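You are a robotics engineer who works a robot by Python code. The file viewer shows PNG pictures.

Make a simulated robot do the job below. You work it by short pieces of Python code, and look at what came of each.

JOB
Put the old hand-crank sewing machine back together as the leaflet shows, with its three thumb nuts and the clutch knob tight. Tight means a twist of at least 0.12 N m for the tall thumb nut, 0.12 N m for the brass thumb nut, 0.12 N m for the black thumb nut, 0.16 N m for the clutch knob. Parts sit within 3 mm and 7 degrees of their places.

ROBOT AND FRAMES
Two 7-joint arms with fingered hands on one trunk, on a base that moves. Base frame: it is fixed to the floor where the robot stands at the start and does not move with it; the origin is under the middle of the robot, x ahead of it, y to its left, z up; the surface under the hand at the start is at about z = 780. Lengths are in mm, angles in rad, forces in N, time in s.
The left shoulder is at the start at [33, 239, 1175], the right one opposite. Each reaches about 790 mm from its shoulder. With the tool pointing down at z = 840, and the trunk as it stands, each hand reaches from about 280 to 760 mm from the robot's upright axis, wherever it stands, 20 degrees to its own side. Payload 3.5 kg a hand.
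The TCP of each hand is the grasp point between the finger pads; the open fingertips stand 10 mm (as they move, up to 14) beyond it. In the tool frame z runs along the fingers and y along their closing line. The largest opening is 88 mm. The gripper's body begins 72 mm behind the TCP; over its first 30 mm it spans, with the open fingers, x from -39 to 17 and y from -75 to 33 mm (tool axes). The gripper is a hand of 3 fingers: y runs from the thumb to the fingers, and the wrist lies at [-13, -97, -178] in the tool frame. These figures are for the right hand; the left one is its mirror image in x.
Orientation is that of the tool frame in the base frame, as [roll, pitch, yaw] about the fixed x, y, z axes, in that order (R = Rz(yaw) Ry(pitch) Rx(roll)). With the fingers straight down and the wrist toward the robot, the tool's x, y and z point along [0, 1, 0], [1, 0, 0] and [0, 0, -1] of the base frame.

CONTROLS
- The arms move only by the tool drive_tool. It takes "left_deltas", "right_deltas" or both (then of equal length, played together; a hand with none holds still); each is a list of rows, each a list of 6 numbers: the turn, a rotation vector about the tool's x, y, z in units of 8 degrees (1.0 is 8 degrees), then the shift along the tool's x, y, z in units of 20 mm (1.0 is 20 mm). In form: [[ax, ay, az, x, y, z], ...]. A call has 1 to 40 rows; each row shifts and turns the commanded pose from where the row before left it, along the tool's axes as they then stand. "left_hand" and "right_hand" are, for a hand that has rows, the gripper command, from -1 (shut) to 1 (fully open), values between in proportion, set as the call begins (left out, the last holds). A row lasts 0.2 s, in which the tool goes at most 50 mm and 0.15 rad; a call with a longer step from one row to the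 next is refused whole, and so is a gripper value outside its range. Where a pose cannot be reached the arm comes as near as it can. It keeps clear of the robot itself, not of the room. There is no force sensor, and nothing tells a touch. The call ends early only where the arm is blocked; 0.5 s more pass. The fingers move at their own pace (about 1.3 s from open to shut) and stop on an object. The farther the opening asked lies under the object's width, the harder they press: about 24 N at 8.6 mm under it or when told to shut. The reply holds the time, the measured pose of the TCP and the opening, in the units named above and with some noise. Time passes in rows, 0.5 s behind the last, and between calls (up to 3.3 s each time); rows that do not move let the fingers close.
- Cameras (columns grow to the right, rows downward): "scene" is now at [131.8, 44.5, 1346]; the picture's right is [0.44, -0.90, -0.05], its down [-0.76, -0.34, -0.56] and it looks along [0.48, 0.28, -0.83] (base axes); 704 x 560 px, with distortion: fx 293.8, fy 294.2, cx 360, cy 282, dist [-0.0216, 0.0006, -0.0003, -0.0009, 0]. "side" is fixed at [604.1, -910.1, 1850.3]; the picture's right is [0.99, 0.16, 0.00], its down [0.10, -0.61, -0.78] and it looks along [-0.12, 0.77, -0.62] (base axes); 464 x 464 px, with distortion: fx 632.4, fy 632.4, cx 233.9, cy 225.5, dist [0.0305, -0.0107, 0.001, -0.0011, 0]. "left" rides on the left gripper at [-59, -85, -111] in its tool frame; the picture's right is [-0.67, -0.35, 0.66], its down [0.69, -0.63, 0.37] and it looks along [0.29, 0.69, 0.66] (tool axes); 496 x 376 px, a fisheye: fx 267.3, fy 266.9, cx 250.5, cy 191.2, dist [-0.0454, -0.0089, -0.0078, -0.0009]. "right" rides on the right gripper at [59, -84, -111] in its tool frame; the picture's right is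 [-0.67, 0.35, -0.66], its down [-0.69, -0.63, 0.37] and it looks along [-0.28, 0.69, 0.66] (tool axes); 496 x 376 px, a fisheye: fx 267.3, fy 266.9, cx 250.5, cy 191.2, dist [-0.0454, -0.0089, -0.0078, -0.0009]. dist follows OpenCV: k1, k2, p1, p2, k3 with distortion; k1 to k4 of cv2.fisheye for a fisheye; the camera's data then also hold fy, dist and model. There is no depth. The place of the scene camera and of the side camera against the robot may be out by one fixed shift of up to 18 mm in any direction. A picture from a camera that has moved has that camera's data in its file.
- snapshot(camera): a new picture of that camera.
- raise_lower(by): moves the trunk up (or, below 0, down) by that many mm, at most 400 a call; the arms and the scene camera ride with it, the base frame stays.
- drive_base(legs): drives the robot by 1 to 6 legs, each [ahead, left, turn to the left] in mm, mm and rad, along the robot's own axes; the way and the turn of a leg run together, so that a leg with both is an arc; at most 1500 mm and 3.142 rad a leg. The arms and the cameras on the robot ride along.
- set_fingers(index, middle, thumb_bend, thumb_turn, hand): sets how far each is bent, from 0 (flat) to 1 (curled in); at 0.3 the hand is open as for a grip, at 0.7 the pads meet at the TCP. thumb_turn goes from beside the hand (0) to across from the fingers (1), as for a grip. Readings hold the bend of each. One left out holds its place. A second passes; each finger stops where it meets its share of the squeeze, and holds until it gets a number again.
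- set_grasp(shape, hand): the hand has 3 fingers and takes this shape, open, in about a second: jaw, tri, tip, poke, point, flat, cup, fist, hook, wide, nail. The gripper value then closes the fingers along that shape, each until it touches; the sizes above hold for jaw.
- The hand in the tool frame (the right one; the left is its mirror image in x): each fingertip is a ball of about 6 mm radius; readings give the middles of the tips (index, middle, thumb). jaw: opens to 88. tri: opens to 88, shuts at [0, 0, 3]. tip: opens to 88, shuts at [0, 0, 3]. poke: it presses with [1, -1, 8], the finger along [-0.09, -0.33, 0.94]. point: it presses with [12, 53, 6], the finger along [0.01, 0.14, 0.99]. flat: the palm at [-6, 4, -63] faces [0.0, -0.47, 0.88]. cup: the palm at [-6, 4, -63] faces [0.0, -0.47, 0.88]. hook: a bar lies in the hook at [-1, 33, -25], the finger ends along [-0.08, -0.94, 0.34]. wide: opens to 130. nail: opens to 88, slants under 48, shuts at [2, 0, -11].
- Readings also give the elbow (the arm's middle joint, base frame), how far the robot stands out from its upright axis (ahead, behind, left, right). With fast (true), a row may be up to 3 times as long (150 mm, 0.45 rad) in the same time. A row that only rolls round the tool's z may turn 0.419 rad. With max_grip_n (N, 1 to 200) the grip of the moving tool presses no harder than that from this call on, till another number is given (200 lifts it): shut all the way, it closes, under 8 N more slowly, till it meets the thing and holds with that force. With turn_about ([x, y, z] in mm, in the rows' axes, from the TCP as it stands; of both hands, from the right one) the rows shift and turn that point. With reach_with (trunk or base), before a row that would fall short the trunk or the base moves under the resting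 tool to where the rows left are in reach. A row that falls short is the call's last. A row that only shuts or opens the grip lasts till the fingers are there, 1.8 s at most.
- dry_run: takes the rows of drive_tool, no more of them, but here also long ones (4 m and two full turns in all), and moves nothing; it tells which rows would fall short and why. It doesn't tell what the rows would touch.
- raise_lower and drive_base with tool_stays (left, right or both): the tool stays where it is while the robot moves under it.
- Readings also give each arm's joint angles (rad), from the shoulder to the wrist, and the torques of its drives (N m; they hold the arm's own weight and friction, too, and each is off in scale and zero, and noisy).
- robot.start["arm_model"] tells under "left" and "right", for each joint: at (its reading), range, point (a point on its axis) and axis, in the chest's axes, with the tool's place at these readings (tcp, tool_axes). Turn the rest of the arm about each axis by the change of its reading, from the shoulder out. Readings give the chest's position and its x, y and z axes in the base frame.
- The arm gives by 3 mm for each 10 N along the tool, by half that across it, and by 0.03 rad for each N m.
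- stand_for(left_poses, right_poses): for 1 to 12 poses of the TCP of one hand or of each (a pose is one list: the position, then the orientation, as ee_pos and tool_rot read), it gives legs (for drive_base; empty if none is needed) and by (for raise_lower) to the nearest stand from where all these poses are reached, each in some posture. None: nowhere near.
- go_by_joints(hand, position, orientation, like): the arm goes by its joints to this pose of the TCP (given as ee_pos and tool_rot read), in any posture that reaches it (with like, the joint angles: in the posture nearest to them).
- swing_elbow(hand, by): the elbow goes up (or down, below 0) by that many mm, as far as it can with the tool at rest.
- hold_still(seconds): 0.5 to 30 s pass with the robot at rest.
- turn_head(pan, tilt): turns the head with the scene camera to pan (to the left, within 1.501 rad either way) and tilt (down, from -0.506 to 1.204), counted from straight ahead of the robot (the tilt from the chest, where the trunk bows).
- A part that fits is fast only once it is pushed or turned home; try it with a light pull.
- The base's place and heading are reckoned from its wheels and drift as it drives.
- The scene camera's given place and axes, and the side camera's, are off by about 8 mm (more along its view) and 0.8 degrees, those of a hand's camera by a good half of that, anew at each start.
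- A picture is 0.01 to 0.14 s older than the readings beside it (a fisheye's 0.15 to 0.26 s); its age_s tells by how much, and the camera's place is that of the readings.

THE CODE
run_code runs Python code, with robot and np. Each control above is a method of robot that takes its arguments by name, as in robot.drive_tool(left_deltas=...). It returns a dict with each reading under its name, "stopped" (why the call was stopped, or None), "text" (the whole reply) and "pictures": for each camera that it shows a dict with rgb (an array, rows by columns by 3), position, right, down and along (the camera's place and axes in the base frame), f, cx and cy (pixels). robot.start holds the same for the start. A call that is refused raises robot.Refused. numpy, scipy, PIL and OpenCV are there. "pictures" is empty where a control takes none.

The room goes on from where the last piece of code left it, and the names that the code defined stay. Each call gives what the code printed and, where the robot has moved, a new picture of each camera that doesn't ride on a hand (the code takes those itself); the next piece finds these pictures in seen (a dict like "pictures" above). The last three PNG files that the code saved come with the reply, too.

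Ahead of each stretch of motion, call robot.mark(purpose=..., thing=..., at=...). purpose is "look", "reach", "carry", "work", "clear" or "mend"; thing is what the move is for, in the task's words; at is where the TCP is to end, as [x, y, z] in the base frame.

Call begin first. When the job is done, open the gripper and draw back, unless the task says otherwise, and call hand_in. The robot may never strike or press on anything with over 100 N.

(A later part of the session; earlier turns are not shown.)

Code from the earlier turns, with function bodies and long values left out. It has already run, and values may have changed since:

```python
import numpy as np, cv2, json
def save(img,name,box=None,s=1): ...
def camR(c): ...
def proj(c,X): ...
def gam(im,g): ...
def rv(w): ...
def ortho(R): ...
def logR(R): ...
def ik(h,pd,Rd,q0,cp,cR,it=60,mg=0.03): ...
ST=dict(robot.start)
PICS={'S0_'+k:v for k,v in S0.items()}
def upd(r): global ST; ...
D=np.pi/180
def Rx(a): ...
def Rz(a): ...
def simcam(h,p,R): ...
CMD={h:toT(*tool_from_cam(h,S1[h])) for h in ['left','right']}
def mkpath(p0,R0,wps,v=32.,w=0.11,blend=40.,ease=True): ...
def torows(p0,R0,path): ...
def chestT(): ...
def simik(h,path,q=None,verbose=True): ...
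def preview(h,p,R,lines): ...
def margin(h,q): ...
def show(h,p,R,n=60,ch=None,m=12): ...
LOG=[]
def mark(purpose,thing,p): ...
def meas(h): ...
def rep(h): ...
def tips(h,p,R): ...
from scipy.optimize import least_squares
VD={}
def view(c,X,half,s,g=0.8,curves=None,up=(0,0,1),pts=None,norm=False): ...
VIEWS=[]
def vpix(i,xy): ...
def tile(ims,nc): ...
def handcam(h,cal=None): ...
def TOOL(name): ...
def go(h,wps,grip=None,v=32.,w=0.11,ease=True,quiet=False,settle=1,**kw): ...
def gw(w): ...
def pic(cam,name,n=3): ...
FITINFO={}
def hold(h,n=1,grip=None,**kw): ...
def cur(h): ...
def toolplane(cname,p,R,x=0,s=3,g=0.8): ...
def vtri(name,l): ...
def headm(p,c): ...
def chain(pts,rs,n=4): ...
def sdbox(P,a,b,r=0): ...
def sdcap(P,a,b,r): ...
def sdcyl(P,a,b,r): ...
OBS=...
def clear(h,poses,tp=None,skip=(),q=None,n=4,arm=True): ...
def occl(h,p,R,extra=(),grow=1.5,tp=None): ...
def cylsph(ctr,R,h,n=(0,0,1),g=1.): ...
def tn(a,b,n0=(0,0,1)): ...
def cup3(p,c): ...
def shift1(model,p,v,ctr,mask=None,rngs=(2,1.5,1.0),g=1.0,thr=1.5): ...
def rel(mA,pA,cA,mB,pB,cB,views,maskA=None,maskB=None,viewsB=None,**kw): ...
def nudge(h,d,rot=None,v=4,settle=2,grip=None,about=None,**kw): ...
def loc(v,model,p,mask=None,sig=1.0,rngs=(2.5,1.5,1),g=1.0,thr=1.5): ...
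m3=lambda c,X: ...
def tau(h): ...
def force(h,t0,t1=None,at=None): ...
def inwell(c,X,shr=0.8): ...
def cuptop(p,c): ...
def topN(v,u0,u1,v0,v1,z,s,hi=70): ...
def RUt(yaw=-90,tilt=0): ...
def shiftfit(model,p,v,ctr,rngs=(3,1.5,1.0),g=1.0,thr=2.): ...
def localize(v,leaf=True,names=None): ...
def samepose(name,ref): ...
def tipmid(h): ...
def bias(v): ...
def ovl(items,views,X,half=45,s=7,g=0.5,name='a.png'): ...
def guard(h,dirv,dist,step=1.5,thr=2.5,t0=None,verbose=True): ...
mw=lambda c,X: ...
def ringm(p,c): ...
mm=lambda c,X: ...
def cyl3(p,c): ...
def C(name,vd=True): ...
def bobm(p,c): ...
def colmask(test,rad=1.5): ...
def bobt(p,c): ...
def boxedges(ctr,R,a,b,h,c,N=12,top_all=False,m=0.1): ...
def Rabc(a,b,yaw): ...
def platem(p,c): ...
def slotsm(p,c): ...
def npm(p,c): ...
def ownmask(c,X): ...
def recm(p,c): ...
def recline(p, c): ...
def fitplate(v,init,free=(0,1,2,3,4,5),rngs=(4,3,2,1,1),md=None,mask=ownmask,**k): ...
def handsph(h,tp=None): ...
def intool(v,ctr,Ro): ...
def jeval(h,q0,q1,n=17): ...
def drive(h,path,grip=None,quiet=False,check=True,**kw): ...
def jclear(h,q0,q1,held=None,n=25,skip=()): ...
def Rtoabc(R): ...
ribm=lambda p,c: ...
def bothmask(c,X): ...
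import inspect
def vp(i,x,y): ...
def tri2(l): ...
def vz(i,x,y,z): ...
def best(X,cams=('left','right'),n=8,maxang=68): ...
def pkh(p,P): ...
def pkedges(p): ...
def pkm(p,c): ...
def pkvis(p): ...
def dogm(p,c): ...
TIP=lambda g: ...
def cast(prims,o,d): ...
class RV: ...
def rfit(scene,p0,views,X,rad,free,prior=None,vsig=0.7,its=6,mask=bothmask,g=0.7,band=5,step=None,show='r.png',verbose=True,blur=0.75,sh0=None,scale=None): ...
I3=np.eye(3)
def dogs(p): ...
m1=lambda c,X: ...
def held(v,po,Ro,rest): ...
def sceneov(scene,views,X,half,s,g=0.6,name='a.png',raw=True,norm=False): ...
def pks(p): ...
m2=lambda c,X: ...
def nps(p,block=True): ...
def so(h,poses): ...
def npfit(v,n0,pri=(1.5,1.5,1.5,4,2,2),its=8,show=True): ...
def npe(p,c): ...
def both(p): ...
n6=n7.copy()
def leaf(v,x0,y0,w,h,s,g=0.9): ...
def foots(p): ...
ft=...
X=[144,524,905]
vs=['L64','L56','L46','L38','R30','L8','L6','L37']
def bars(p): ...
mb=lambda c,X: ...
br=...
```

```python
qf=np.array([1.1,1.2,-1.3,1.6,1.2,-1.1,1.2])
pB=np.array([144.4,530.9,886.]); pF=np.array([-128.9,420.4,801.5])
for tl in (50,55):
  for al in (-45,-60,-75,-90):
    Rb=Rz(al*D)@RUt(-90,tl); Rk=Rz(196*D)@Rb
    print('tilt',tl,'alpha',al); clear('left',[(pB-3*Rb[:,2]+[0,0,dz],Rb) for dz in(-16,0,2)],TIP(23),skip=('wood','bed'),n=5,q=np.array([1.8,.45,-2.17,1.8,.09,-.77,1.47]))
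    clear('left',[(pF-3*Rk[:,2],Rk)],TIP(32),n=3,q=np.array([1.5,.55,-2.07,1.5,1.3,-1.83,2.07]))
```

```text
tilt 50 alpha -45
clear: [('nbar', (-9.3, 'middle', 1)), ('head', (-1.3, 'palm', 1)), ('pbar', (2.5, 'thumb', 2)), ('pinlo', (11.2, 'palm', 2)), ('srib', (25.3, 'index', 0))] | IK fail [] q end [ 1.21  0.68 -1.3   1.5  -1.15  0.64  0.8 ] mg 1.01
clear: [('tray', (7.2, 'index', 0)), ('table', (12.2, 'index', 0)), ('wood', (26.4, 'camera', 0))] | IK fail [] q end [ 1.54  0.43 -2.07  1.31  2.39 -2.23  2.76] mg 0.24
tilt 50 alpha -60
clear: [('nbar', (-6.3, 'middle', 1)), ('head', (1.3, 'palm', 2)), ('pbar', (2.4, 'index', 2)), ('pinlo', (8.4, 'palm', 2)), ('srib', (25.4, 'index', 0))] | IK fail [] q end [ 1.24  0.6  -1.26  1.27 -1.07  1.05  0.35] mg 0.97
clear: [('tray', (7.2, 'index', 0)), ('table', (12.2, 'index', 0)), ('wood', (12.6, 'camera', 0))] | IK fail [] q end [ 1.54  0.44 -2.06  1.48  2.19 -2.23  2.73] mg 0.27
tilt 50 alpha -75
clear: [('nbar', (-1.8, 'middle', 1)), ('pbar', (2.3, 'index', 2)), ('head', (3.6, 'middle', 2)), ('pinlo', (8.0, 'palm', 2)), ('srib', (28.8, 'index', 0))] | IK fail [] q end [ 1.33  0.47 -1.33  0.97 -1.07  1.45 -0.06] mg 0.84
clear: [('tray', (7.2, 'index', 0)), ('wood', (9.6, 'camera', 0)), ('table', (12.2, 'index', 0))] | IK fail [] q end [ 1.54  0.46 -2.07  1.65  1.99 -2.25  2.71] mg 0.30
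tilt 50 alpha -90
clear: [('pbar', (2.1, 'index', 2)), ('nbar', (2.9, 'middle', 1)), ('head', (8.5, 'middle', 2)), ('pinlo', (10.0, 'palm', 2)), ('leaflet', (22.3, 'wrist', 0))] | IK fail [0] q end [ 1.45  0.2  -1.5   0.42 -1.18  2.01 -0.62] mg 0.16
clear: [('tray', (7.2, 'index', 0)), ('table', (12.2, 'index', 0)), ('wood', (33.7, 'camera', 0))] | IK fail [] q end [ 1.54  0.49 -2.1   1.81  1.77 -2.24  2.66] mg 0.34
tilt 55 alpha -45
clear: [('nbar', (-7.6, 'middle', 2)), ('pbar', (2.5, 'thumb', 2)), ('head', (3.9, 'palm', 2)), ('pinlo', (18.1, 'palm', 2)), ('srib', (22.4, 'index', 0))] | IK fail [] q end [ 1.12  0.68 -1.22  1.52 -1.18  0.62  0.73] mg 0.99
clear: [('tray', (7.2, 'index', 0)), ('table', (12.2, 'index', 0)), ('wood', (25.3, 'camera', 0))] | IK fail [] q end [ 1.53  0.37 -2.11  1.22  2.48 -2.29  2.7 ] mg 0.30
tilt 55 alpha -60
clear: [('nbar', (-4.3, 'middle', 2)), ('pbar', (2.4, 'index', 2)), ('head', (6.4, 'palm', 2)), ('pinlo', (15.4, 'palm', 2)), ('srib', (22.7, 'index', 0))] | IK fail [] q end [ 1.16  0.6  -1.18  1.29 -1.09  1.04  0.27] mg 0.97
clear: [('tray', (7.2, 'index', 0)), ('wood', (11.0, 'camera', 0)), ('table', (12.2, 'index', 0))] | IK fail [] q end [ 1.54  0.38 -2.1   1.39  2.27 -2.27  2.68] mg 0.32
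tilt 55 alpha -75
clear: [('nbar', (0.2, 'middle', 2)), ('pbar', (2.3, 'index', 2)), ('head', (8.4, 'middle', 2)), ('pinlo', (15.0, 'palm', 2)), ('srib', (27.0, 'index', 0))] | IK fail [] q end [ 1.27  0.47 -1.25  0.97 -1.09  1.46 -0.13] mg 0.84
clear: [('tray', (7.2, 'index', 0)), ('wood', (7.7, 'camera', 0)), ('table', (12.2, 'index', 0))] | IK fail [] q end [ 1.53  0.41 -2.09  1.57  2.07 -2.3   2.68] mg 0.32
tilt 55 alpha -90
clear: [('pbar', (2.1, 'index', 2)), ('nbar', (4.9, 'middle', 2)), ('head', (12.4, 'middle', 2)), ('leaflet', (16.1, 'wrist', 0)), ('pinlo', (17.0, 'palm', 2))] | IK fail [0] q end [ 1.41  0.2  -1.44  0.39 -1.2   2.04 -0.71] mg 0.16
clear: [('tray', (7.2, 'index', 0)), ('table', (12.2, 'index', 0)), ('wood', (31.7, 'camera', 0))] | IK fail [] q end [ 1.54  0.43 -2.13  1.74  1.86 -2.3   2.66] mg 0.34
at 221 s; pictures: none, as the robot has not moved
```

```python
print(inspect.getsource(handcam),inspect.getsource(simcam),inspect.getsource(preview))
def obs_search(h,target,cam_lo,cam_hi,n=4000,extra=None,minclear=15,q0=None,top=5,Rref=None,spread=1.0,pts=None):
    hc=handcam(h); Rc=ortho(camR(hc)); S,L=handsph(h); out=[]; rs=np.random.RandomState(0); p0,R0=CMD[h]; q0=np.array(ST[h+'_joint angles']) if q0 is None else q0; cp,cR=chestT()
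    Rref=R0 if Rref is None else Rref; tg=np.array([target]+list(pts or []),float)
    for i in range(n):
        R=rv(rs.normal(0,0.45*spread,3))@Rref; c=rs.uniform(cam_lo,cam_hi); p=c-R@hc['position']
        Xt=(tg-p)@R; px=proj(hc,Xt); 
        if ((Xt-hc['position'])@hc['along']<0).any() or (px[:,0]<50).any() or (px[:,0]>446).any() or (px[:,1]<45).any() or (px[:,1]>331).any() or (np.hypot(px[:,0]-250,px[:,1]-191)>200).any(): continue
        if occl(h,np.zeros(3),I3,grow=9)(hc,Xt).min()<1: continue
        P=S[:,:3]@R.T+p; cl=min((f(P)-S[:,3]).min() for f in OBS.values())
        if extra is not None: cl=min(cl,(np.linalg.norm(P[:,None]-extra[None,:,:3],axis=2)-S[:,3:4]-extra[None,:,3]).min())
        if cl<minclear: continue
        q,ok,pt=ik(h,p,R,q0,cp,cR)
        if not ok or margin(h,q).min()<0.2: continue
        cost=np.linalg.norm(p-p0)/150+np.linalg.norm(logR(R@R0.T))+np.linalg.norm(c-tg[0])/60+np.linalg.norm(q-q0)*0.3
        out.append((cost,p,R,c,px[0],cl,q))
    out.sort(key=lambda x:x[0])
    for o in out[:top]: print('cost %.2f'%o[0],'tcp',o[1].round(),'rot',(logR(o[2]@R0.T)/D).round(),'cam',o[3].round(),'px',o[4].round(),'clear %.0f'%o[5],o[6])
    return out
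def lsph(h,p,R,tp=None):
    S,_=handsph(h,tp); return np.c_[S[:,:3]@R.T+p,S[:,3]]
Rb=Rz(-82*D)@RUt(-90,55)
oo=obs_search('right',[144.4,530.9,880],[150,360,900],[215,430,975],extra=lsph('left',pB,Rb,TIP(23)),pts=[[144,520,858],[144,531,900]])
```

```text
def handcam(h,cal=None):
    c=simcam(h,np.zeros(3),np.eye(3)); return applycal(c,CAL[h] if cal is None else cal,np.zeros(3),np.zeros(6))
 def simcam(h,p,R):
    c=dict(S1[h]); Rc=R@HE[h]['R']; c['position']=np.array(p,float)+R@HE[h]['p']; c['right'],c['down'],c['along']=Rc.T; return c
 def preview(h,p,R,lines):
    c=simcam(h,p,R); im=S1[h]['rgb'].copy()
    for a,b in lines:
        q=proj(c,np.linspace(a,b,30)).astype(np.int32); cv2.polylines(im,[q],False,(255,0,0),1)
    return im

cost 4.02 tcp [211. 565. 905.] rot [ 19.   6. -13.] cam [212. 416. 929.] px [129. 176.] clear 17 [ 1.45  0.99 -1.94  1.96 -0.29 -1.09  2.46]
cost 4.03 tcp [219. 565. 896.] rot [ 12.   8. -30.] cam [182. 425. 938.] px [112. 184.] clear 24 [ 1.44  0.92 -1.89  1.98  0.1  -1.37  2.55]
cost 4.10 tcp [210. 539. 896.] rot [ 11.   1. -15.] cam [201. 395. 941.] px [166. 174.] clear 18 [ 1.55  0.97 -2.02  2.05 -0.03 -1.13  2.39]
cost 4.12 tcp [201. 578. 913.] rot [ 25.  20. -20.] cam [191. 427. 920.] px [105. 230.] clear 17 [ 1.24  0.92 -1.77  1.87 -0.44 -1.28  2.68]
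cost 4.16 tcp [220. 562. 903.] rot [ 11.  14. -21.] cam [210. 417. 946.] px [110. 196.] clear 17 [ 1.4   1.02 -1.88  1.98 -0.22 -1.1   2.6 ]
at 221 s; pictures: none, as the robot has not moved
```

```python
def drive2(pl,pr,gl=None,gr=None,**kw):
    n=max(len(pl),len(pr)); pl=pl+[pl[-1]]*(n-len(pl)); pr=pr+[pr[-1]]*(n-len(pr)); assert n<=40
    a=dict(left_deltas=torows(*CMD['left'],pl),right_deltas=torows(*CMD['right'],pr))
    tx=robot.dry_run(**a)['text']
    if 'every row is in reach' not in tx or 'short' in tx: raise RuntimeError('dry run: '+tx)
    if gl is not None: a['left_hand']=float(gl)
    if gr is not None: a['right_hand']=float(gr)
    r=upd(robot.drive_tool(**a,**kw)); CMD['left']=pl[-1]; CMD['right']=pr[-1]
    LOG.append(('left',CMD['left'],{k:v for k,v in r.items() if k not in('pictures','text')}))
    odd=[l for l in r['text'].split('\n') if 'out of reach' in l]
    if r['stopped'] or odd:
        for h in CMD: CMD[h]=meas(h); rep(h)
        raise RuntimeError('stopped: %s %s'%(r['stopped'],odd))
    rep('left'); rep('right'); return r
oo=obs_search('right',[144.4,530.9,880],[160,370,915],[200,420,955],n=6000,minclear=23,extra=lsph('left',pB,Rb,TIP(23)),pts=[[144,520,858],[144,531,900]],Rref=oo[2][2],spread=0.5)
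pR,RR=oo[0][1],oo[0][2]
pr=mkpath(*CMD['right'],[(pR,RR)],v=14,w=0.06); pr=[CMD['right']]*4+pr
clear('right',pr,n=5)
Rb=Rz(-82*D)@RUt(-90,55); Rk=Rz(195.5*D)@Rb; pF=np.array([-128.9,420.4,799.5]); pq=pF-3*Rk[:,2]
p,R=CMD['left']
pl=mkpath(p,R,[([70,465,900],Rz(15*D)@R),([-90,440,890],Rz(-10*D)@Rk),(pq+[4,0,40],Rk,16),(pq+[0,0,20],Rk,8)],v=36,w=0.13); print(len(pl),len(pr))
clear('left',pl+[(pq,Rk)],TIP(34),n=6)
```

```text
cost 4.04 tcp [222. 554. 893.] rot [ 18.  -5. -25.] cam [185. 410. 921.] px [148. 141.] clear 23 [ 1.5   0.88 -1.97  2.02  0.17 -1.46  2.38]
cost 4.13 tcp [230. 550. 894.] rot [ 20.  -1. -23.] cam [199. 403. 916.] px [141. 133.] clear 24 [ 1.44  0.93 -1.95  2.04  0.02 -1.44  2.41]
cost 4.14 tcp [211. 562. 896.] rot [ 10.  16. -26.] cam [192. 418. 942.] px [122. 207.] clear 24 [ 1.37  0.96 -1.85  1.97 -0.12 -1.22  2.63]
cost 4.14 tcp [225. 562. 896.] rot [ 16.  14. -29.] cam [194. 417. 929.] px [105. 180.] clear 25 [ 1.32  0.95 -1.84  1.98 -0.1  -1.38  2.62]
cost 4.15 tcp [203. 557. 894.] rot [ 13.  16. -25.] cam [186. 412. 932.] px [140. 208.] clear 23 [ 1.33  0.94 -1.84  1.97 -0.16 -1.27  2.63]
clear: [('arm', (18.2, 'palm', 12)), ('bed', (23.7, 'thumb', 15)), ('head', (27.3, 'index', 15)), ('tenboss', (37.6, 'palm', 12)), ('wood', (44.2, 'thumb', 15))] | IK fail [] q end [ 1.48  0.89 -1.95  2.02  0.17 -1.46  2.35] mg 0.17
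23 16
clear: [('tray', (5.2, 'index', 23)), ('table', (10.2, 'index', 23)), ('wood', (14.7, 'camera', 23)), ('nbar', (23.2, 'index', 0)), ('bed', (23.9, 'thumb', 0)), ('head', (25.5, 'middle', 1))] | IK fail [] q end [ 1.55  0.4  -2.14  1.65  1.96 -2.25  2.65] mg 0.29
at 221 s; pictures: none, as the robot has not moved
```

```python
mark('reach','presser foot',pq)
drive2(pl+[pl[-1]]*2,pr,gl=gw(19),max_grip_n=3)
pic('left','L65'); pic('right','R41'); T_=tips('left',*TOOL('L65')); print(ST['left_fingertips'],T_)
f2=rfit(foots,ft,['L65'],[-131,426,798],26,[0,1,2,5],prior=[1.5,1.5,1.5,1,1,2]+[1]*10,vsig=0,blur=0.6,its=8,band=4,step=[.35]*3+[1]*3+[.35]*9+[1.5],scale=12)
save(tile([C('L65')['rgb'],gam(C('R41')['rgb'],0.7)],2),'a.png',s=1.6)
```

```text
left t 226.2 pos [-128.32  420.42  821.6 ] err [-1.67 -0.96  0.38] rot err deg [-0.19  0.23  0.01] w 23.2 q [1.658, 0.384, -2.201, 1.71, 2.005, -2.176, 2.635] elb [-136.  387. 1165.] chest z 1175.6
right t 226.2 pos [221.72 552.97 891.4 ] err [ 0.09 -1.49 -1.82] rot err deg [-0.24  0.15 -0.02] w 11.6 q [1.461, 0.901, -1.932, 2.032, 0.152, -1.456, 2.344] elb [ 487.  342. 1167.] chest z 1175.6
[[-0.7, 16.4, 3.4], [6.5, -3.5, -40.0], [-0.6, -17.2, 2.3]] [[-136.83  434.78  818.51]
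 [ -99.9   429.12  849.09]
 [-122.67  404.3   819.22]]
rfit [-128.06  422.2   788.44    0.      0.     17.61    6.27   22.01    2.94    7.5     2.66    9.09    8.54   21.56    5.27    1.28] 
  sd [0.59 0.18 0.2  1.05] last step 0.27 sig [np.float64(9.5)] sh
at 226 s; pictures: scene, side, r.png, a.png
```

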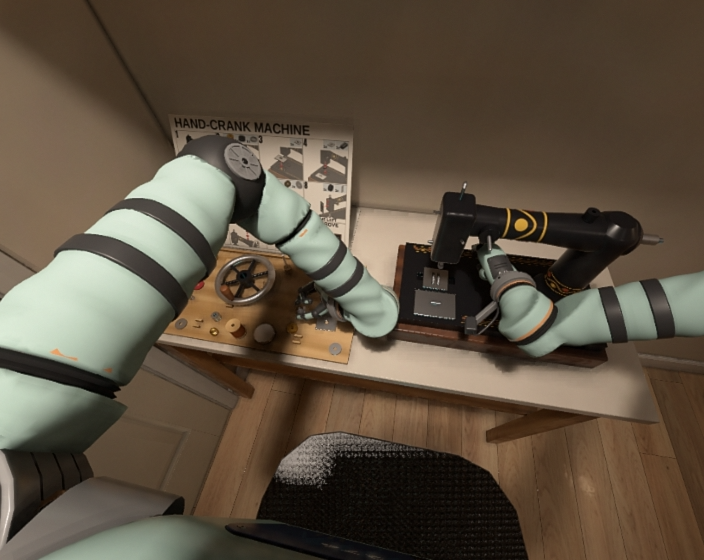

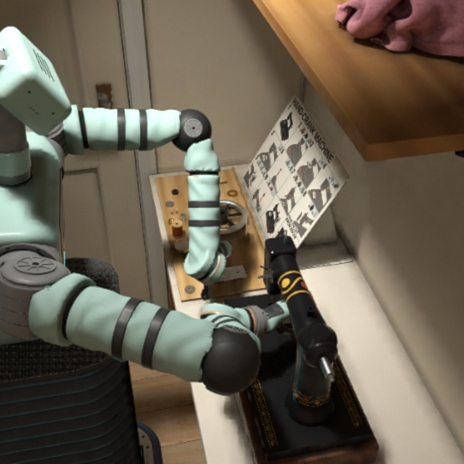

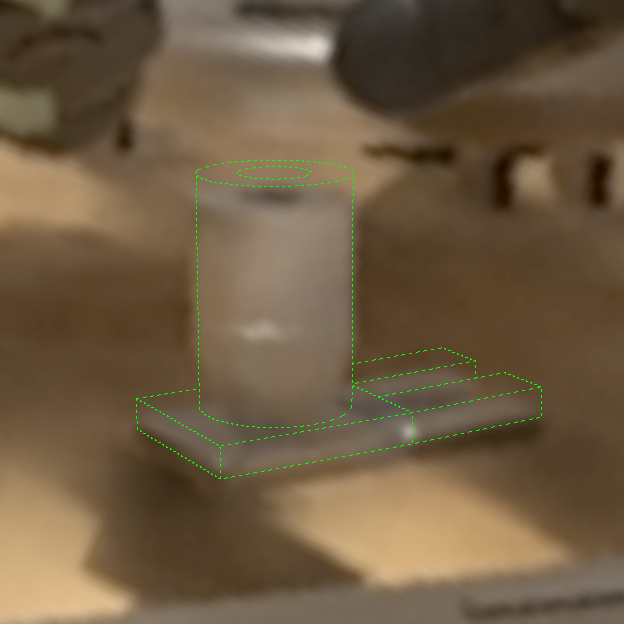

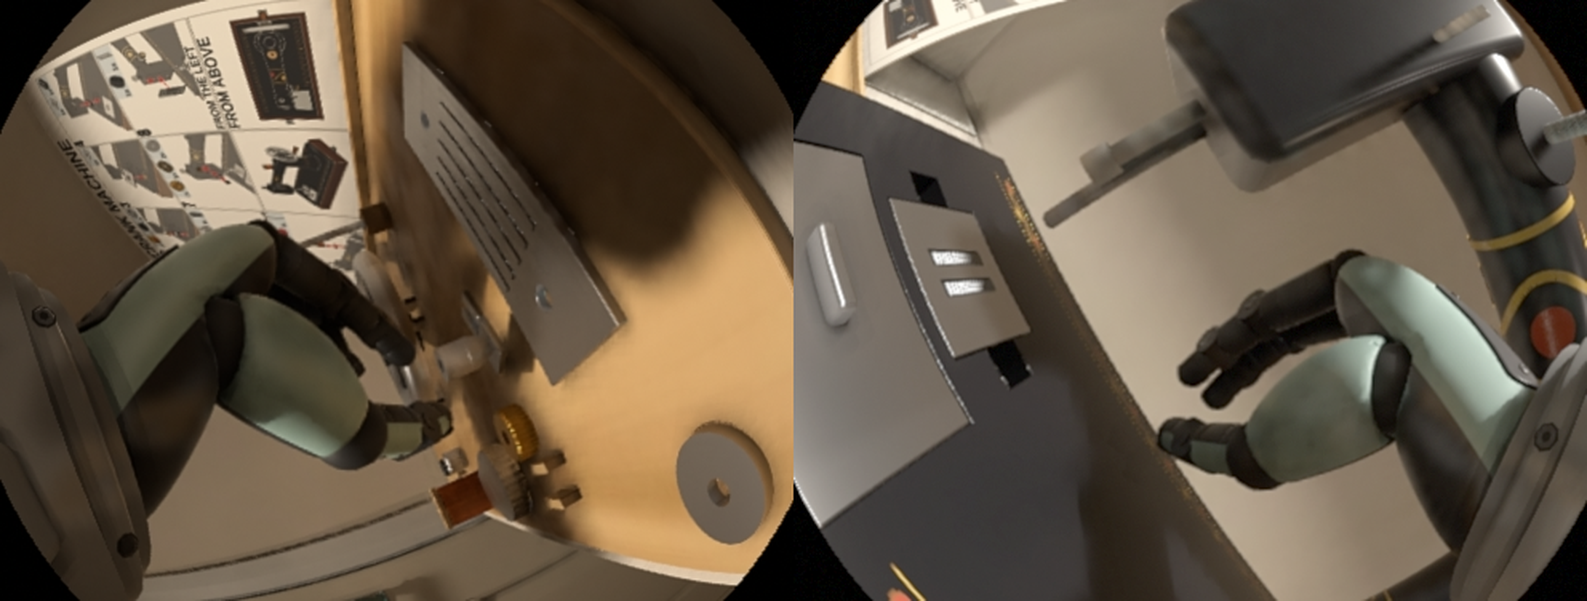

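```python
f1=ft.copy(); f1[7]=20.5; f1[2]=788.3
ft=rfit(foots,f1,['L65','L15','L47','L4','L36'],[-131,426,798],26,[0,1,2,5,6,7,8,9,10,11,12,13],prior=[3,3,.5,1,1,8,1,2,1,1,1,2,2,2,1,5],vsig=.7,blur=0.6,its=9,band=4,step=[.35]*3+[1]*3+[.35]*9+[1.5])
print(tips('left',*TOOL('L65'))[[0,2]].mean(0)+FITINFO['sh'][0], tips('left',*meas('left'))[[0,2]].mean(0), tips('left',*CMD['left'])[[0,2]].mean(0))
shL=FITINFO['sh'][0].copy()
nS=n6.copy(); nS[:6]=[144.3,521.3,854.6,0,0,0.5]
def mach(p): return bars(br)+nps(nS,False)+[('b',np.array([145.3,460.9,853.4]),Rz(0.6*D),(40.1,28.3,1),'sp')]
_=rfit(mach,[0],['R41'],[144.3,520,885],58,[],vsig=1.5,blur=0.6,g=0.6,mask=mb,its=6,band=3,show='a.png',scale=8)
VD['R41']=np.r_[0,0,0,FITINFO['sh'][0]]
```

```text
rfit [-128.26  420.77  788.24    0.      0.     16.69    6.35   21.98    2.97    7.58    2.48    9.13    8.7    21.56    5.27    1.28] 
  sd [0.33 0.32 0.28 0.15 0.04 0.07 0.06 0.03 0.07 0.09 0.08 0.09] last step 0.16 sig [np.float64(9.2), np.float64(6.6), np.float64(7.3), np.float64(12.6), np.float64(8.2)] sh [[-0.2, -1.3, -0.3], [0.1, -0.2, -0.4], [-0.7, 0.6, 0.7], [0.7, -0.1, -0.4], [0.2, 1.0, 0.5]]
[-129.98  418.22  818.57] [-129.97  419.26  819.44] [-128.29  420.23  819.05]
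rfit [0.] 
  sd [] last step 0.14 sig [np.float64(14.6)] sh [[0.4, -1.7, 0.5]]
at 226 s; pictures: r.png, a.png
```

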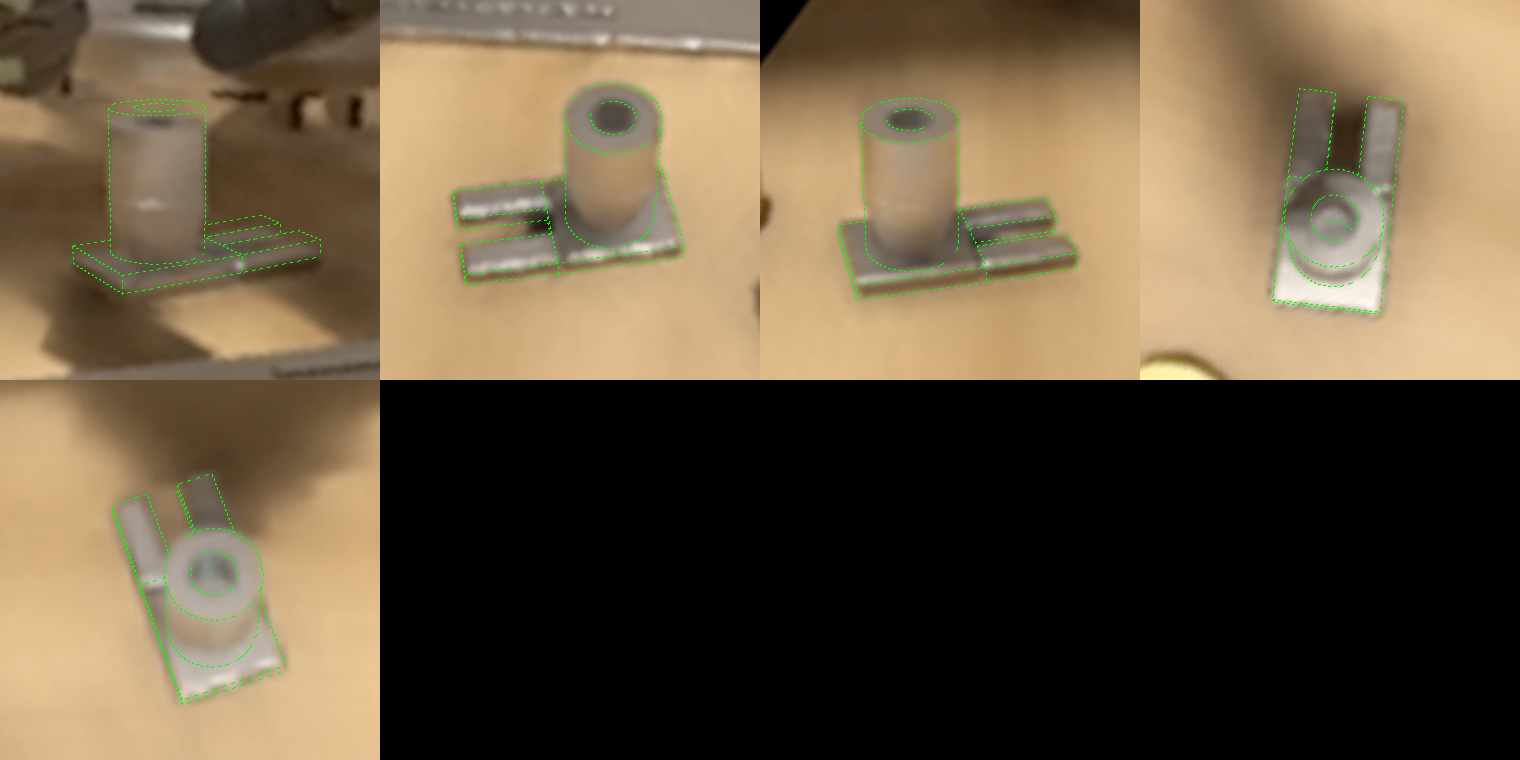

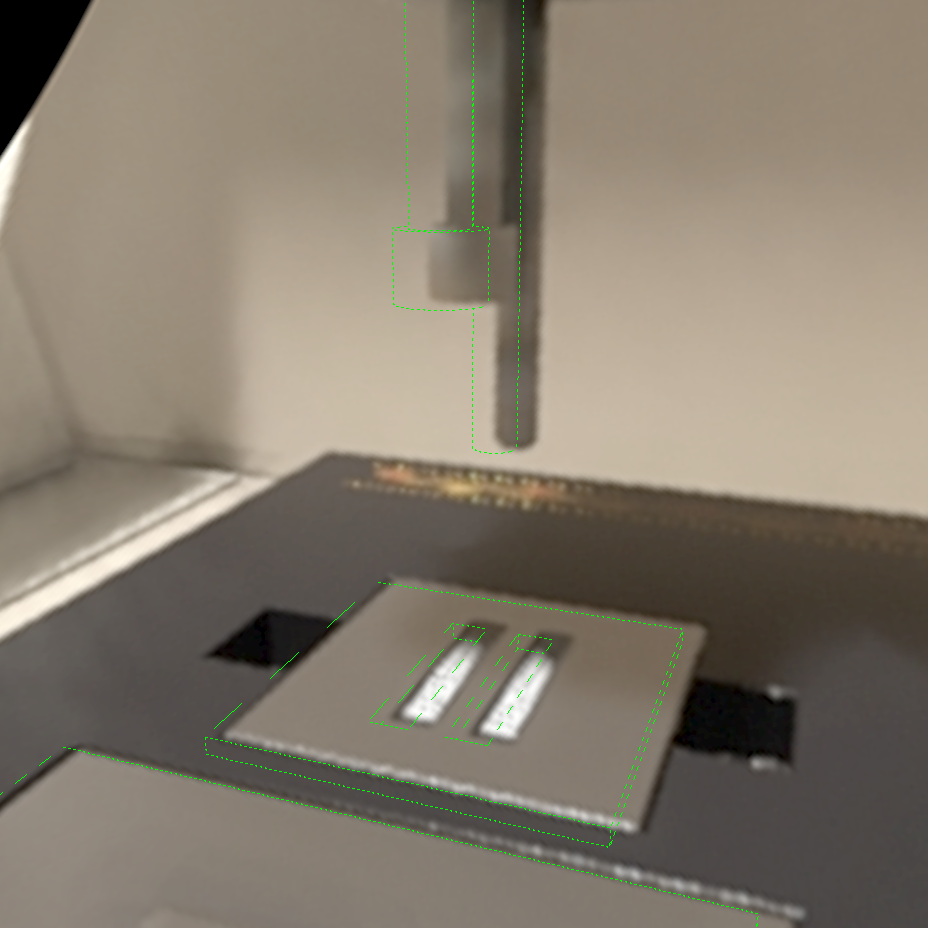

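```python
n=len(VIEWS)-1
cor=[(nS[:3]+Rz(.5*D)@[-25,-25,0],(219,735)),(nS[:3]+Rz(.5*D)@[25,-25,0],(641,829)),(nS[:3]+Rz(.5*D)@[25,25,0],(708,627)),(nS[:3]+Rz(.5*D)@[-25,25,0],(392,575)),(br[:3],(516,443)),(np.r_[br[4:7]],(472,298)),([144.3,512.7,914.3],(473,226))]
px=[vpix(n,xy) for _,xy in cor]; Xs=np.array([x for x,_ in cor],float)
def regpts(v,Xs,px,srot=0.006,str_=3):
    def f(d):
        VD[v]=d.copy(); return np.r_[(proj(C(v),Xs)-np.array(px)).ravel()/0.6,d[:3]/srot,d[3:]/str_]
    s=least_squares(f,np.zeros(6)); VD[v]=s.x; print(v,'VD',s.x[:3]/D,s.x[3:],'res px',(s.fun[:-6]*0.6).round(1))
regpts('R41',Xs,px)
sceneov(mach(0),['R41'],[144.3,520,885],58,8,raw=False)
f1=ft.copy(); f1[2]-=1.9
f2=rfit(foots,f1,['L65'],[-131,426,796],26,[0,1,2],prior=[1.,1.,1.5,1,1,2]+[1]*10,vsig=0,blur=0.6,its=8,band=4,scale=14)
```

```text
R41 VD [-0.06 -0.51 -0.03] [-3.35 -1.86  0.26] res px [ 0.6  1.  -0.5 -0.  -0.7 -0.8 -0.2  1.   0.2  0.4 -0.2 -0.5  0.7 -0.9]
rfit [-127.71  422.12  786.67    0.      0.     16.69    6.35   21.98    2.97    7.58    2.48    9.13    8.7    21.56    5.27    1.28] 
  sd [0.34 0.11 0.12] last step 0.03 sig [np.float64(9.6)] sh
at 226 s; pictures: a.png, r.png
```

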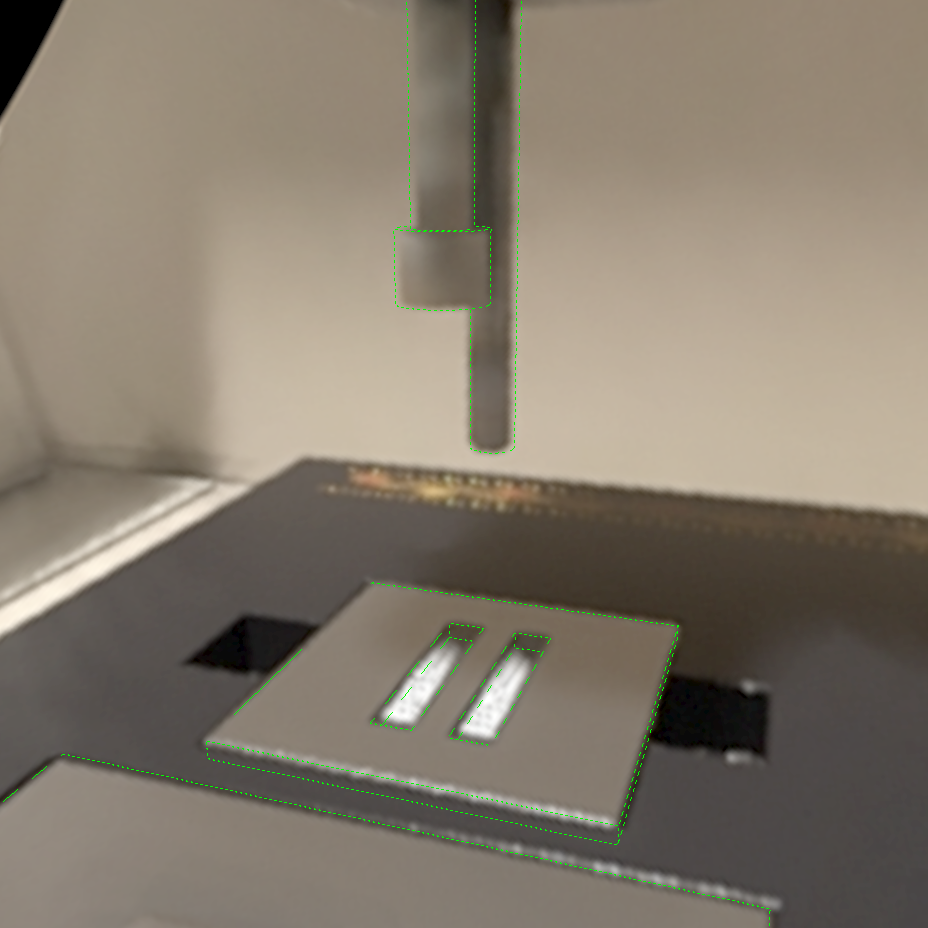

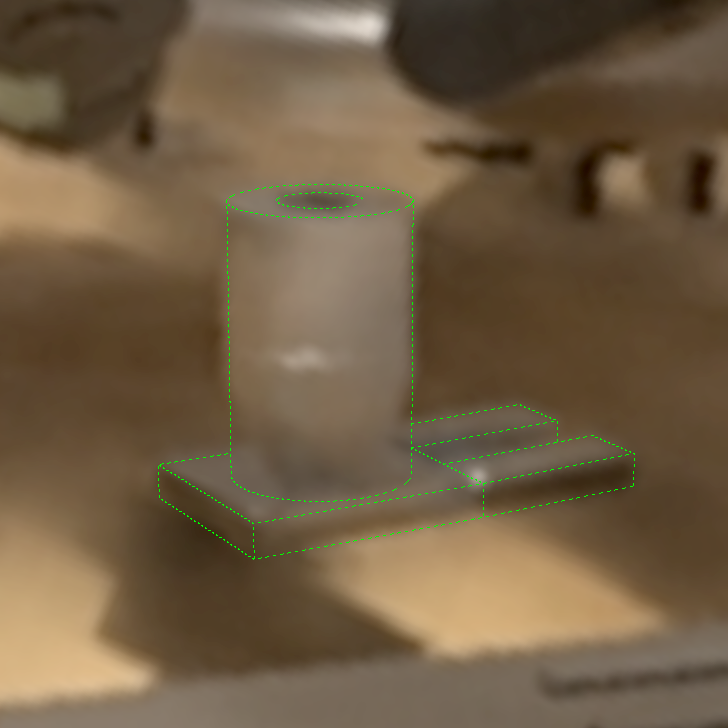

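```python
p,R=CMD['left']; t0=tau('left')
go('left',[(p+[1.8,2.5,-8],None,5),(p+[1.8,2.5,-21],None,5)],ease=False,settle=2); print(force('left',t0))
pic('left','L66'); T_=tips('left',*TOOL('L66')); print(ST['left_fingertips'],T_,T_[[0,2]].mean(0))
f1=f2.copy(); f1[2]=787.5
f3=rfit(foots,f1,['L66'],[-131,426,797],26,[0,1,2],prior=[1.,1.,1.5,1,1,2]+[1]*10,vsig=0,blur=0.6,its=8,band=4,scale=14,mask=lambda c,X: occl('left',*TOOL('L66'),grow=0)(c,X))
print((f3[:3]-T_[[0,2]].mean(0)), (f3[:3]-T_[[0,2]].mean(0))@Rz(113.5*D))
```

```text
left t 228.0 pos [-126.23  422.3   800.2 ] err [-1.38 -1.58 -0.02] rot err deg [-0.19  0.23  0.01] w 23.2 q [1.597, 0.36, -2.192, 1.641, 1.97, -2.182, 2.623] elb [-132.  386. 1143.] chest z 1174.3
[-0.21  0.29 -0.53]
[[-0.7, 16.4, 3.4], [6.5, -3.5, -40.0], [-0.6, -17.2, 2.3]] [[-134.21  436.85  797.7 ]
 [ -97.23  431.3   828.26]
 [-119.96  406.41  798.41]] [-127.09  421.63  798.06]
rfit [-127.55  421.76  786.89    0.      0.     16.69    6.35   21.98    2.97    7.58    2.48    9.13    8.7    21.56    5.27    1.28] 
  sd [0.55 0.18 0.16] last step 0.16 sig [np.float64(12.9)] sh 
[ -0.47   0.13 -11.17] [  0.31   0.38 -11.17]
at 228 s; pictures: scene, side, r.png
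```

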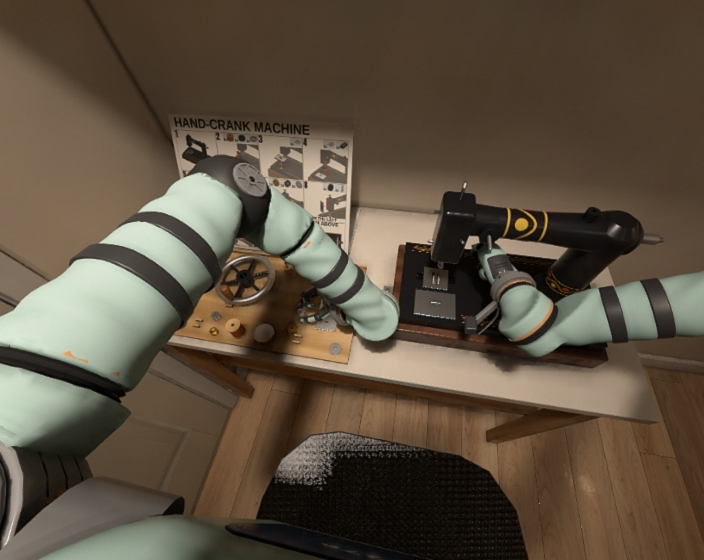

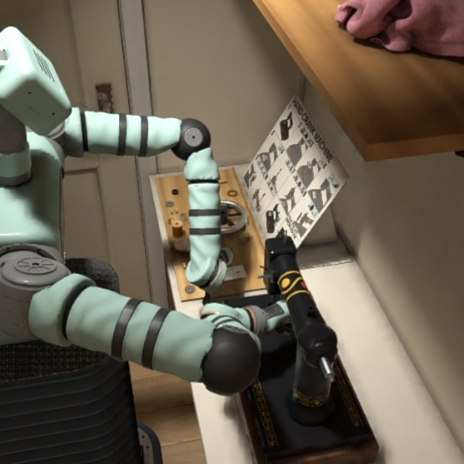

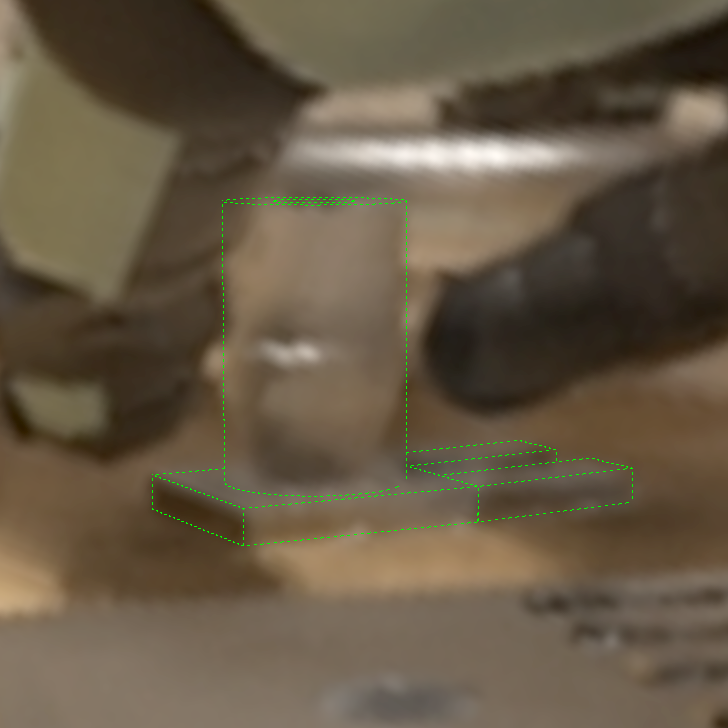

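```python
hold('left',5,grip=-1,max_grip_n=3); print(ST['left_fingertips'])
p,R=CMD['left']; mark('carry','presser foot',[144.4,530.9,872])
go('left',[(p+[0,0,4],None,2),(p+[0,0,18],None,6)],settle=1,ease=False)
pic('left','L67'); T_=tips('left',*TOOL('L67')); print(ST['left_fingertips'],T_)
po,Ro=intool('L66',f3[:3],Rabc(*f3[3:6])); f1=held('L67',po,Ro,ft[6:]); print(f1)
mk=lambda v,gr=0: (lambda c,X: occl('left',*TOOL(v),tp=PICS[v]['st']['left_fingertips'],grow=gr)(c,X))
f4=rfit(foots,f1,['L67'],f1[:3]+[-2,5,10],26,range(6),prior=[1.,1.,1.5,4,4,4]+[1]*10,vsig=0,blur=0.6,its=8,band=4,scale=14,mask=mk('L67'),step=[.35]*3+[1.2]*3+[.35]*10)
```

```text
left t 229.8 pos [-126.13  422.27  800.3 ] err [-1.29 -1.61  0.08] rot err deg [-0.19  0.23  0.01] w 10.0 q [1.597, 0.36, -2.192, 1.641, 1.97, -2.182, 2.623] elb [-132.  386. 1143.] chest z 1174.3
[[-1.1, 9.8, 2.9], [6.7, -3.3, -43.6], [0.8, -11.6, 2.2]]
left t 231.2 pos [-126.33  422.02  818.  ] err [-1.49 -1.86 -0.22] rot err deg [-0.19  0.23  0.01] w 10.0 q [1.648, 0.382, -2.196, 1.696, 2.0, -2.182, 2.632] elb [-132.  389. 1161.] chest z 1174.4
[[-1.1, 9.8, 2.9], [6.7, -3.3, -43.6], [0.8, -11.6, 2.2]] [[-133.92  430.85  814.32]
 [ -97.74  432.38  847.23]
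 [-125.85  411.03  816.32]]
[-130.48  421.54  803.57   -0.07   -0.14   16.6     6.35   21.98    2.97    7.58    2.48    9.13    8.7    21.56    5.27    1.28]
rfit [-129.95  420.68  804.87   -2.99    5.24   19.18    6.35   21.98    2.97    7.58    2.48    9.13    8.7    21.56    5.27    1.28] 
  sd [0.33 0.15 0.1  0.28 0.6  0.69] last step 0.34 sig [np.float64(8.1)] sh
at 231 s; pictures: scene, side, r.png
```

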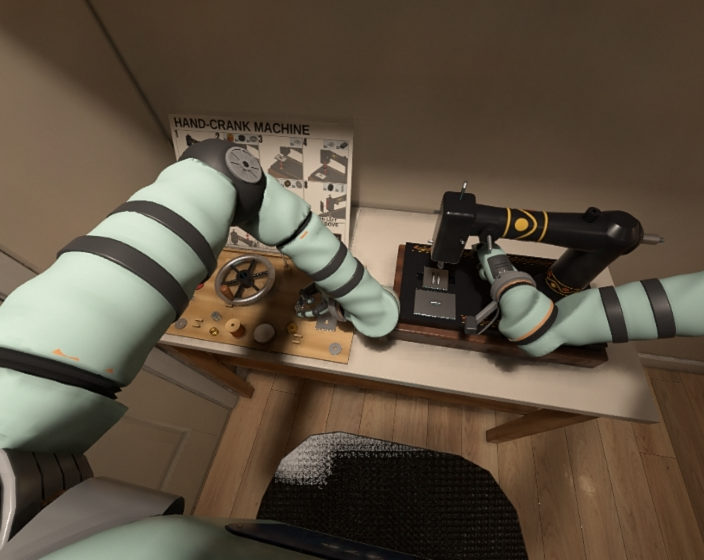

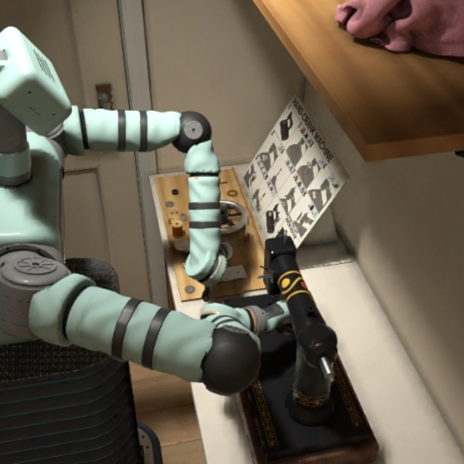

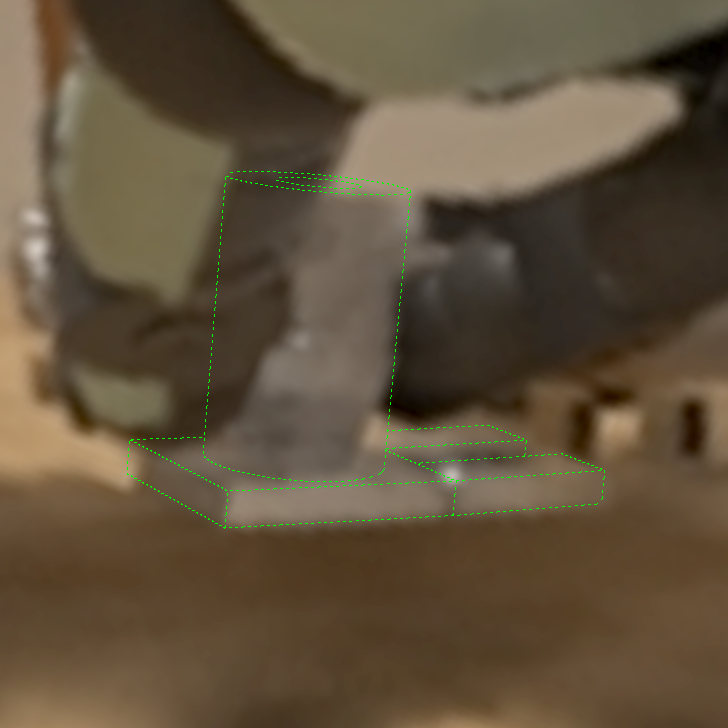

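```python
po,Ro=intool('L67',f4[:3],Rabc(*f4[3:6])); print(po,Rtoabc(Rb@Ro))
top=po+Ro@[0,0,22]
bm3=np.array([-0.8,-0.5,-0.6])
pt=np.array([144.4,530.9,880.3])-Rb@top-bm3; print(pt)
p,R=CMD['left']
wp=[(p+[0,0,40],None),([-90,440,895],Rz(-35*D)@R),([40,490,900],Rz(50*D)@Rb),([105,522,882],Rz(8*D)@Rb),(pt+[-16,-2,0.5],Rb,14),(pt,Rb,7)]
path=mkpath(p,R,wp,v=40,w=0.148); print(len(path))
clear('left',path,n=8)
rows=torows(p,R,path); print(robot.dry_run(left_deltas=rows)['text'])
```

```text
[-8.65 -1.1   8.64] [  -2.87    4.95 -176.36]
[145.08 531.23 871.05]
30
clear: [('nbar', (8.0, 'middle', 29)), ('bed', (9.0, 'index', 29)), ('pbar', (9.5, 'middle', 29)), ('wood', (14.5, 'camera', 0)), ('leaflet', (16.2, 'camera', 26)), ('head', (20.2, 'palm', 29)), ('pinlo', (24.5, 'palm', 29)), ('srib', (29.8, 'index', 29))] | IK fail [23, 24, 25, 26, 27, 28, 29] q end [ 1.79  0.3  -2.54  1.08 -1.99 -1.39  2.97] mg 0.03
left hand would fall short: row 25, 26, 27, 29 (row 25: joint 3, 7 at its end (1 is at the shoulder); short by 14.0 mm and 0.122 rad; another posture of the arm reaches the last pose; with reach_with the robot looks for a place from which the rows are in reach)
left fingertips at the last pose, as now bent (base frame): [[540.0, 45.0, 868.0], [535.0, 81.0, 901.0], [558.0, 55.0, 869.0]]
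at 231 s; pictures: scene, side
```

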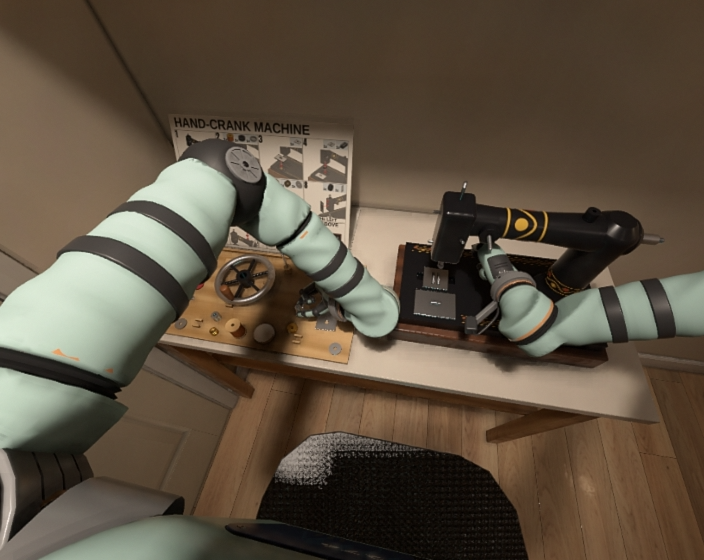

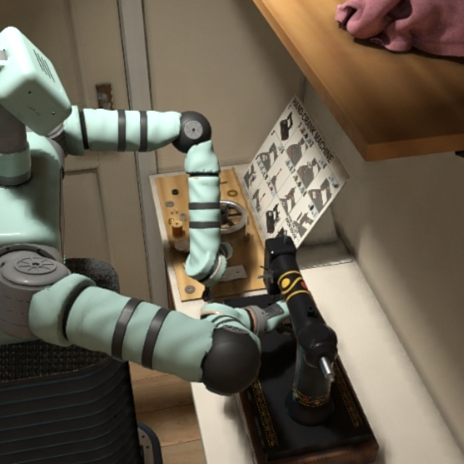

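```python
show('left',pt,Rb,n=80)
import io,contextlib
def dry(h,path,start=None):
    rows=torows(*(start or CMD[h]),path); return robot.dry_run(**{h+'_deltas':rows})['text'].split('\n')[0]
for tm in (55,45,38,32,26,20,12):
  for am in (-22,):
    Rm=Rz(am*D)@RUt(-90,tm)
    wp=[(p+[0,0,40],None),([-90,440,895],Rz(-35*D)@R),([10,470,905],Rz(15*D)@RUt(-90,min(55,tm+10))),([50,490,900],Rm),([100,522,882],Rz(8*D)@Rb),(pt+[-16,-2,0.5],Rb,14),(pt,Rb,7)]
    path=mkpath(p,R,wp,v=40,w=0.148); s=simik('left',path,verbose=False)
    print(tm,am,len(path),'min|q6| %.2f'%min(abs(x[0][5]) for x in s),s[-1][0],s[-1][1],'maxdq %.2f'%np.abs(np.diff([x[0] for x in s],axis=0)).max(),dry('left',path)[:110])
```

```text
left [145.08 531.23 871.05]
   [ 1.26  0.3  -1.12  0.66 -1.37  1.78 -0.39] mg 0.63 elb [-133.  364. 1065.]
   [ 1.1   0.13 -0.43  0.65 -2.24  2.1  -0.46] mg 0.53 elb [-108.  343. 1027.]
   [ 1.58  0.27 -2.18  0.66 -0.22  1.65 -0.68] mg 0.39 elb [-106.  382. 1131.]
   [ 1.1  -0.12  0.38  0.65  1.82 -2.55 -1.96] mg 0.28 elb [ -57.  327. 1019.]
   [ 1.48  0.32 -1.85  0.66 -2.72 -1.63 -2.72] mg 0.14 elb [-123.  380. 1114.]
   [ 1.46 -0.31  1.79  0.66  1.44  2.64 -1.38] mg 0.10 elb [  -2.  337. 1080.]
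   [ 1.42 -0.31  1.64  0.66  0.69 -2.7  -2.23] mg 0.09 elb [  -4.  334. 1072.]
   [ 1.65  0.19 -2.53  0.65 -1.96 -1.73 -2.91] mg 0.04 elb [ -83.  381. 1142.]
   [ 1.24  0.29 -1.07  0.66  2.83 -1.8  -2.4 ] mg 0.03 elb [-133.  362. 1061.]
55 -22 30 min|q6| 0.81 [ 1.79  0.3  -2.54  1.08 -1.99 -1.39  2.97] False maxdq 0.31 left hand would fall short: row 24, 25, 26, 27, 29 (row 24: joint 3, 7 at its end (1 is at the shoulder); shor
45 -22 30 min|q6| 0.59 [ 1.79  0.3  -2.54  1.08 -1.99 -1.39  2.97] False maxdq 0.40 every row is in reach
38 -22 31 min|q6| 0.06 [ 1.32  0.32 -1.34  0.66 -1.12  1.71 -0.42] True maxdq 0.43 every row is in reach
32 -22 31 min|q6| 0.07 [ 1.37  0.33 -1.5   0.66 -0.94  1.67 -0.45] True maxdq 0.26 every row is in reach
26 -22 31 min|q6| 0.09 [ 1.42  0.33 -1.67  0.66 -0.75  1.65 -0.5 ] True maxdq 0.25 every row is in reach
20 -22 32 min|q6| 0.10 [ 1.48  0.32 -1.83  0.66 -0.58  1.63 -0.55] True maxdq 0.25 every row is in reach
12 -22 33 min|q6| 0.03 [ 1.54  0.29 -2.04  0.66 -0.36  1.64 -0.63] True maxdq 0.26 every row is in reach
at 231 s; pictures: scene, side
```

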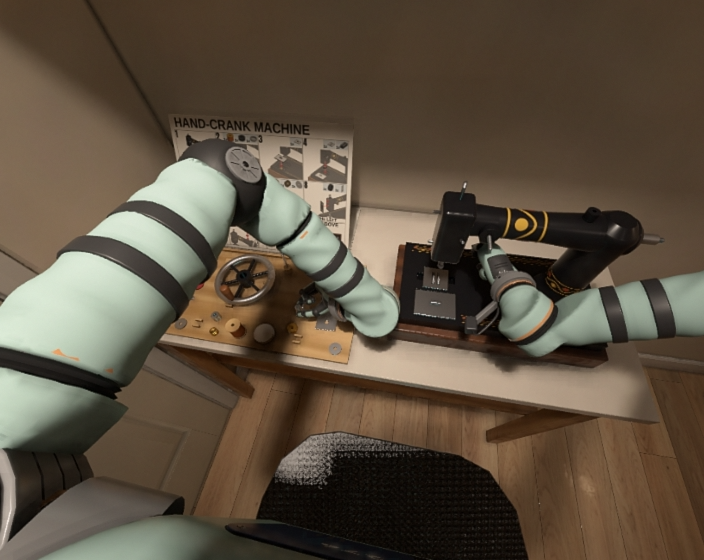

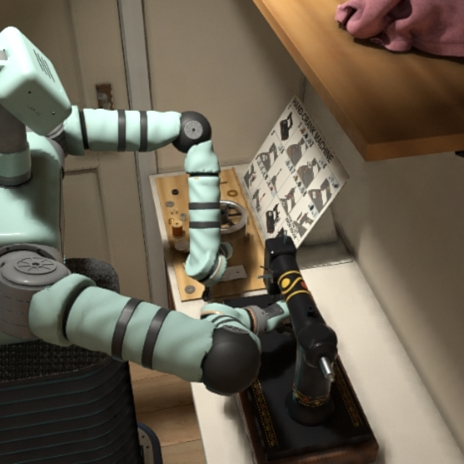

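```python
tm=30; Rm=Rz(-22*D)@RUt(-90,tm)
wp=[(p+[0,0,40],None),([-90,440,895],Rz(-35*D)@R),([10,470,905],Rz(15*D)@RUt(-90,tm+10)),([50,490,900],Rm),([98,520,882],Rz(10*D)@Rb),(pt+[-16,-2,0.5],Rb,14),(pt,Rb,7)]
path=mkpath(p,R,wp,v=40,w=0.148); clear('left',path,n=6)
drive('left',path+[path[-1]]*2)
pic('left','L68'); pic('right','R42'); samepose('R42','R41'); print(ST['left_fingertips'])
f1=held('L68',po,Ro,ft[6:]); print(f1)
sceneov(bars(br)+foots(f1),['L68','R42'],[144.4,528,875],30,11,norm=99.7)
```

```text
clear: [('nbar', (8.0, 'middle', 30)), ('bed', (9.0, 'index', 30)), ('pbar', (9.5, 'middle', 30)), ('wood', (14.6, 'camera', 0)), ('leaflet', (16.3, 'camera', 27)), ('head', (20.2, 'palm', 30))] | IK fail [] q end [ 1.39  0.33 -1.55  0.66 -0.88  1.66 -0.47] mg 0.21
left t 238.5 pos [144.98 530.21 870.3 ] err [-0.1  -1.02 -0.75] rot err deg [-0.17  0.14  0.2 ] w 9.7 q [1.398, 0.36, -1.573, 0.724, -0.843, 1.614, -0.435] elb [-140.  373. 1098.] chest z 1173.9
[[-1.1, 9.8, 2.9], [6.7, -3.3, -43.6], [-0.6, -10.3, 2.2]]
[ 146.44  532.21  857.38   -2.69    4.82 -176.2     6.35   21.98    2.97    7.58    2.48    9.13    8.7    21.56    5.27    1.28]
at 239 s; pictures: scene, side, a.png
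```

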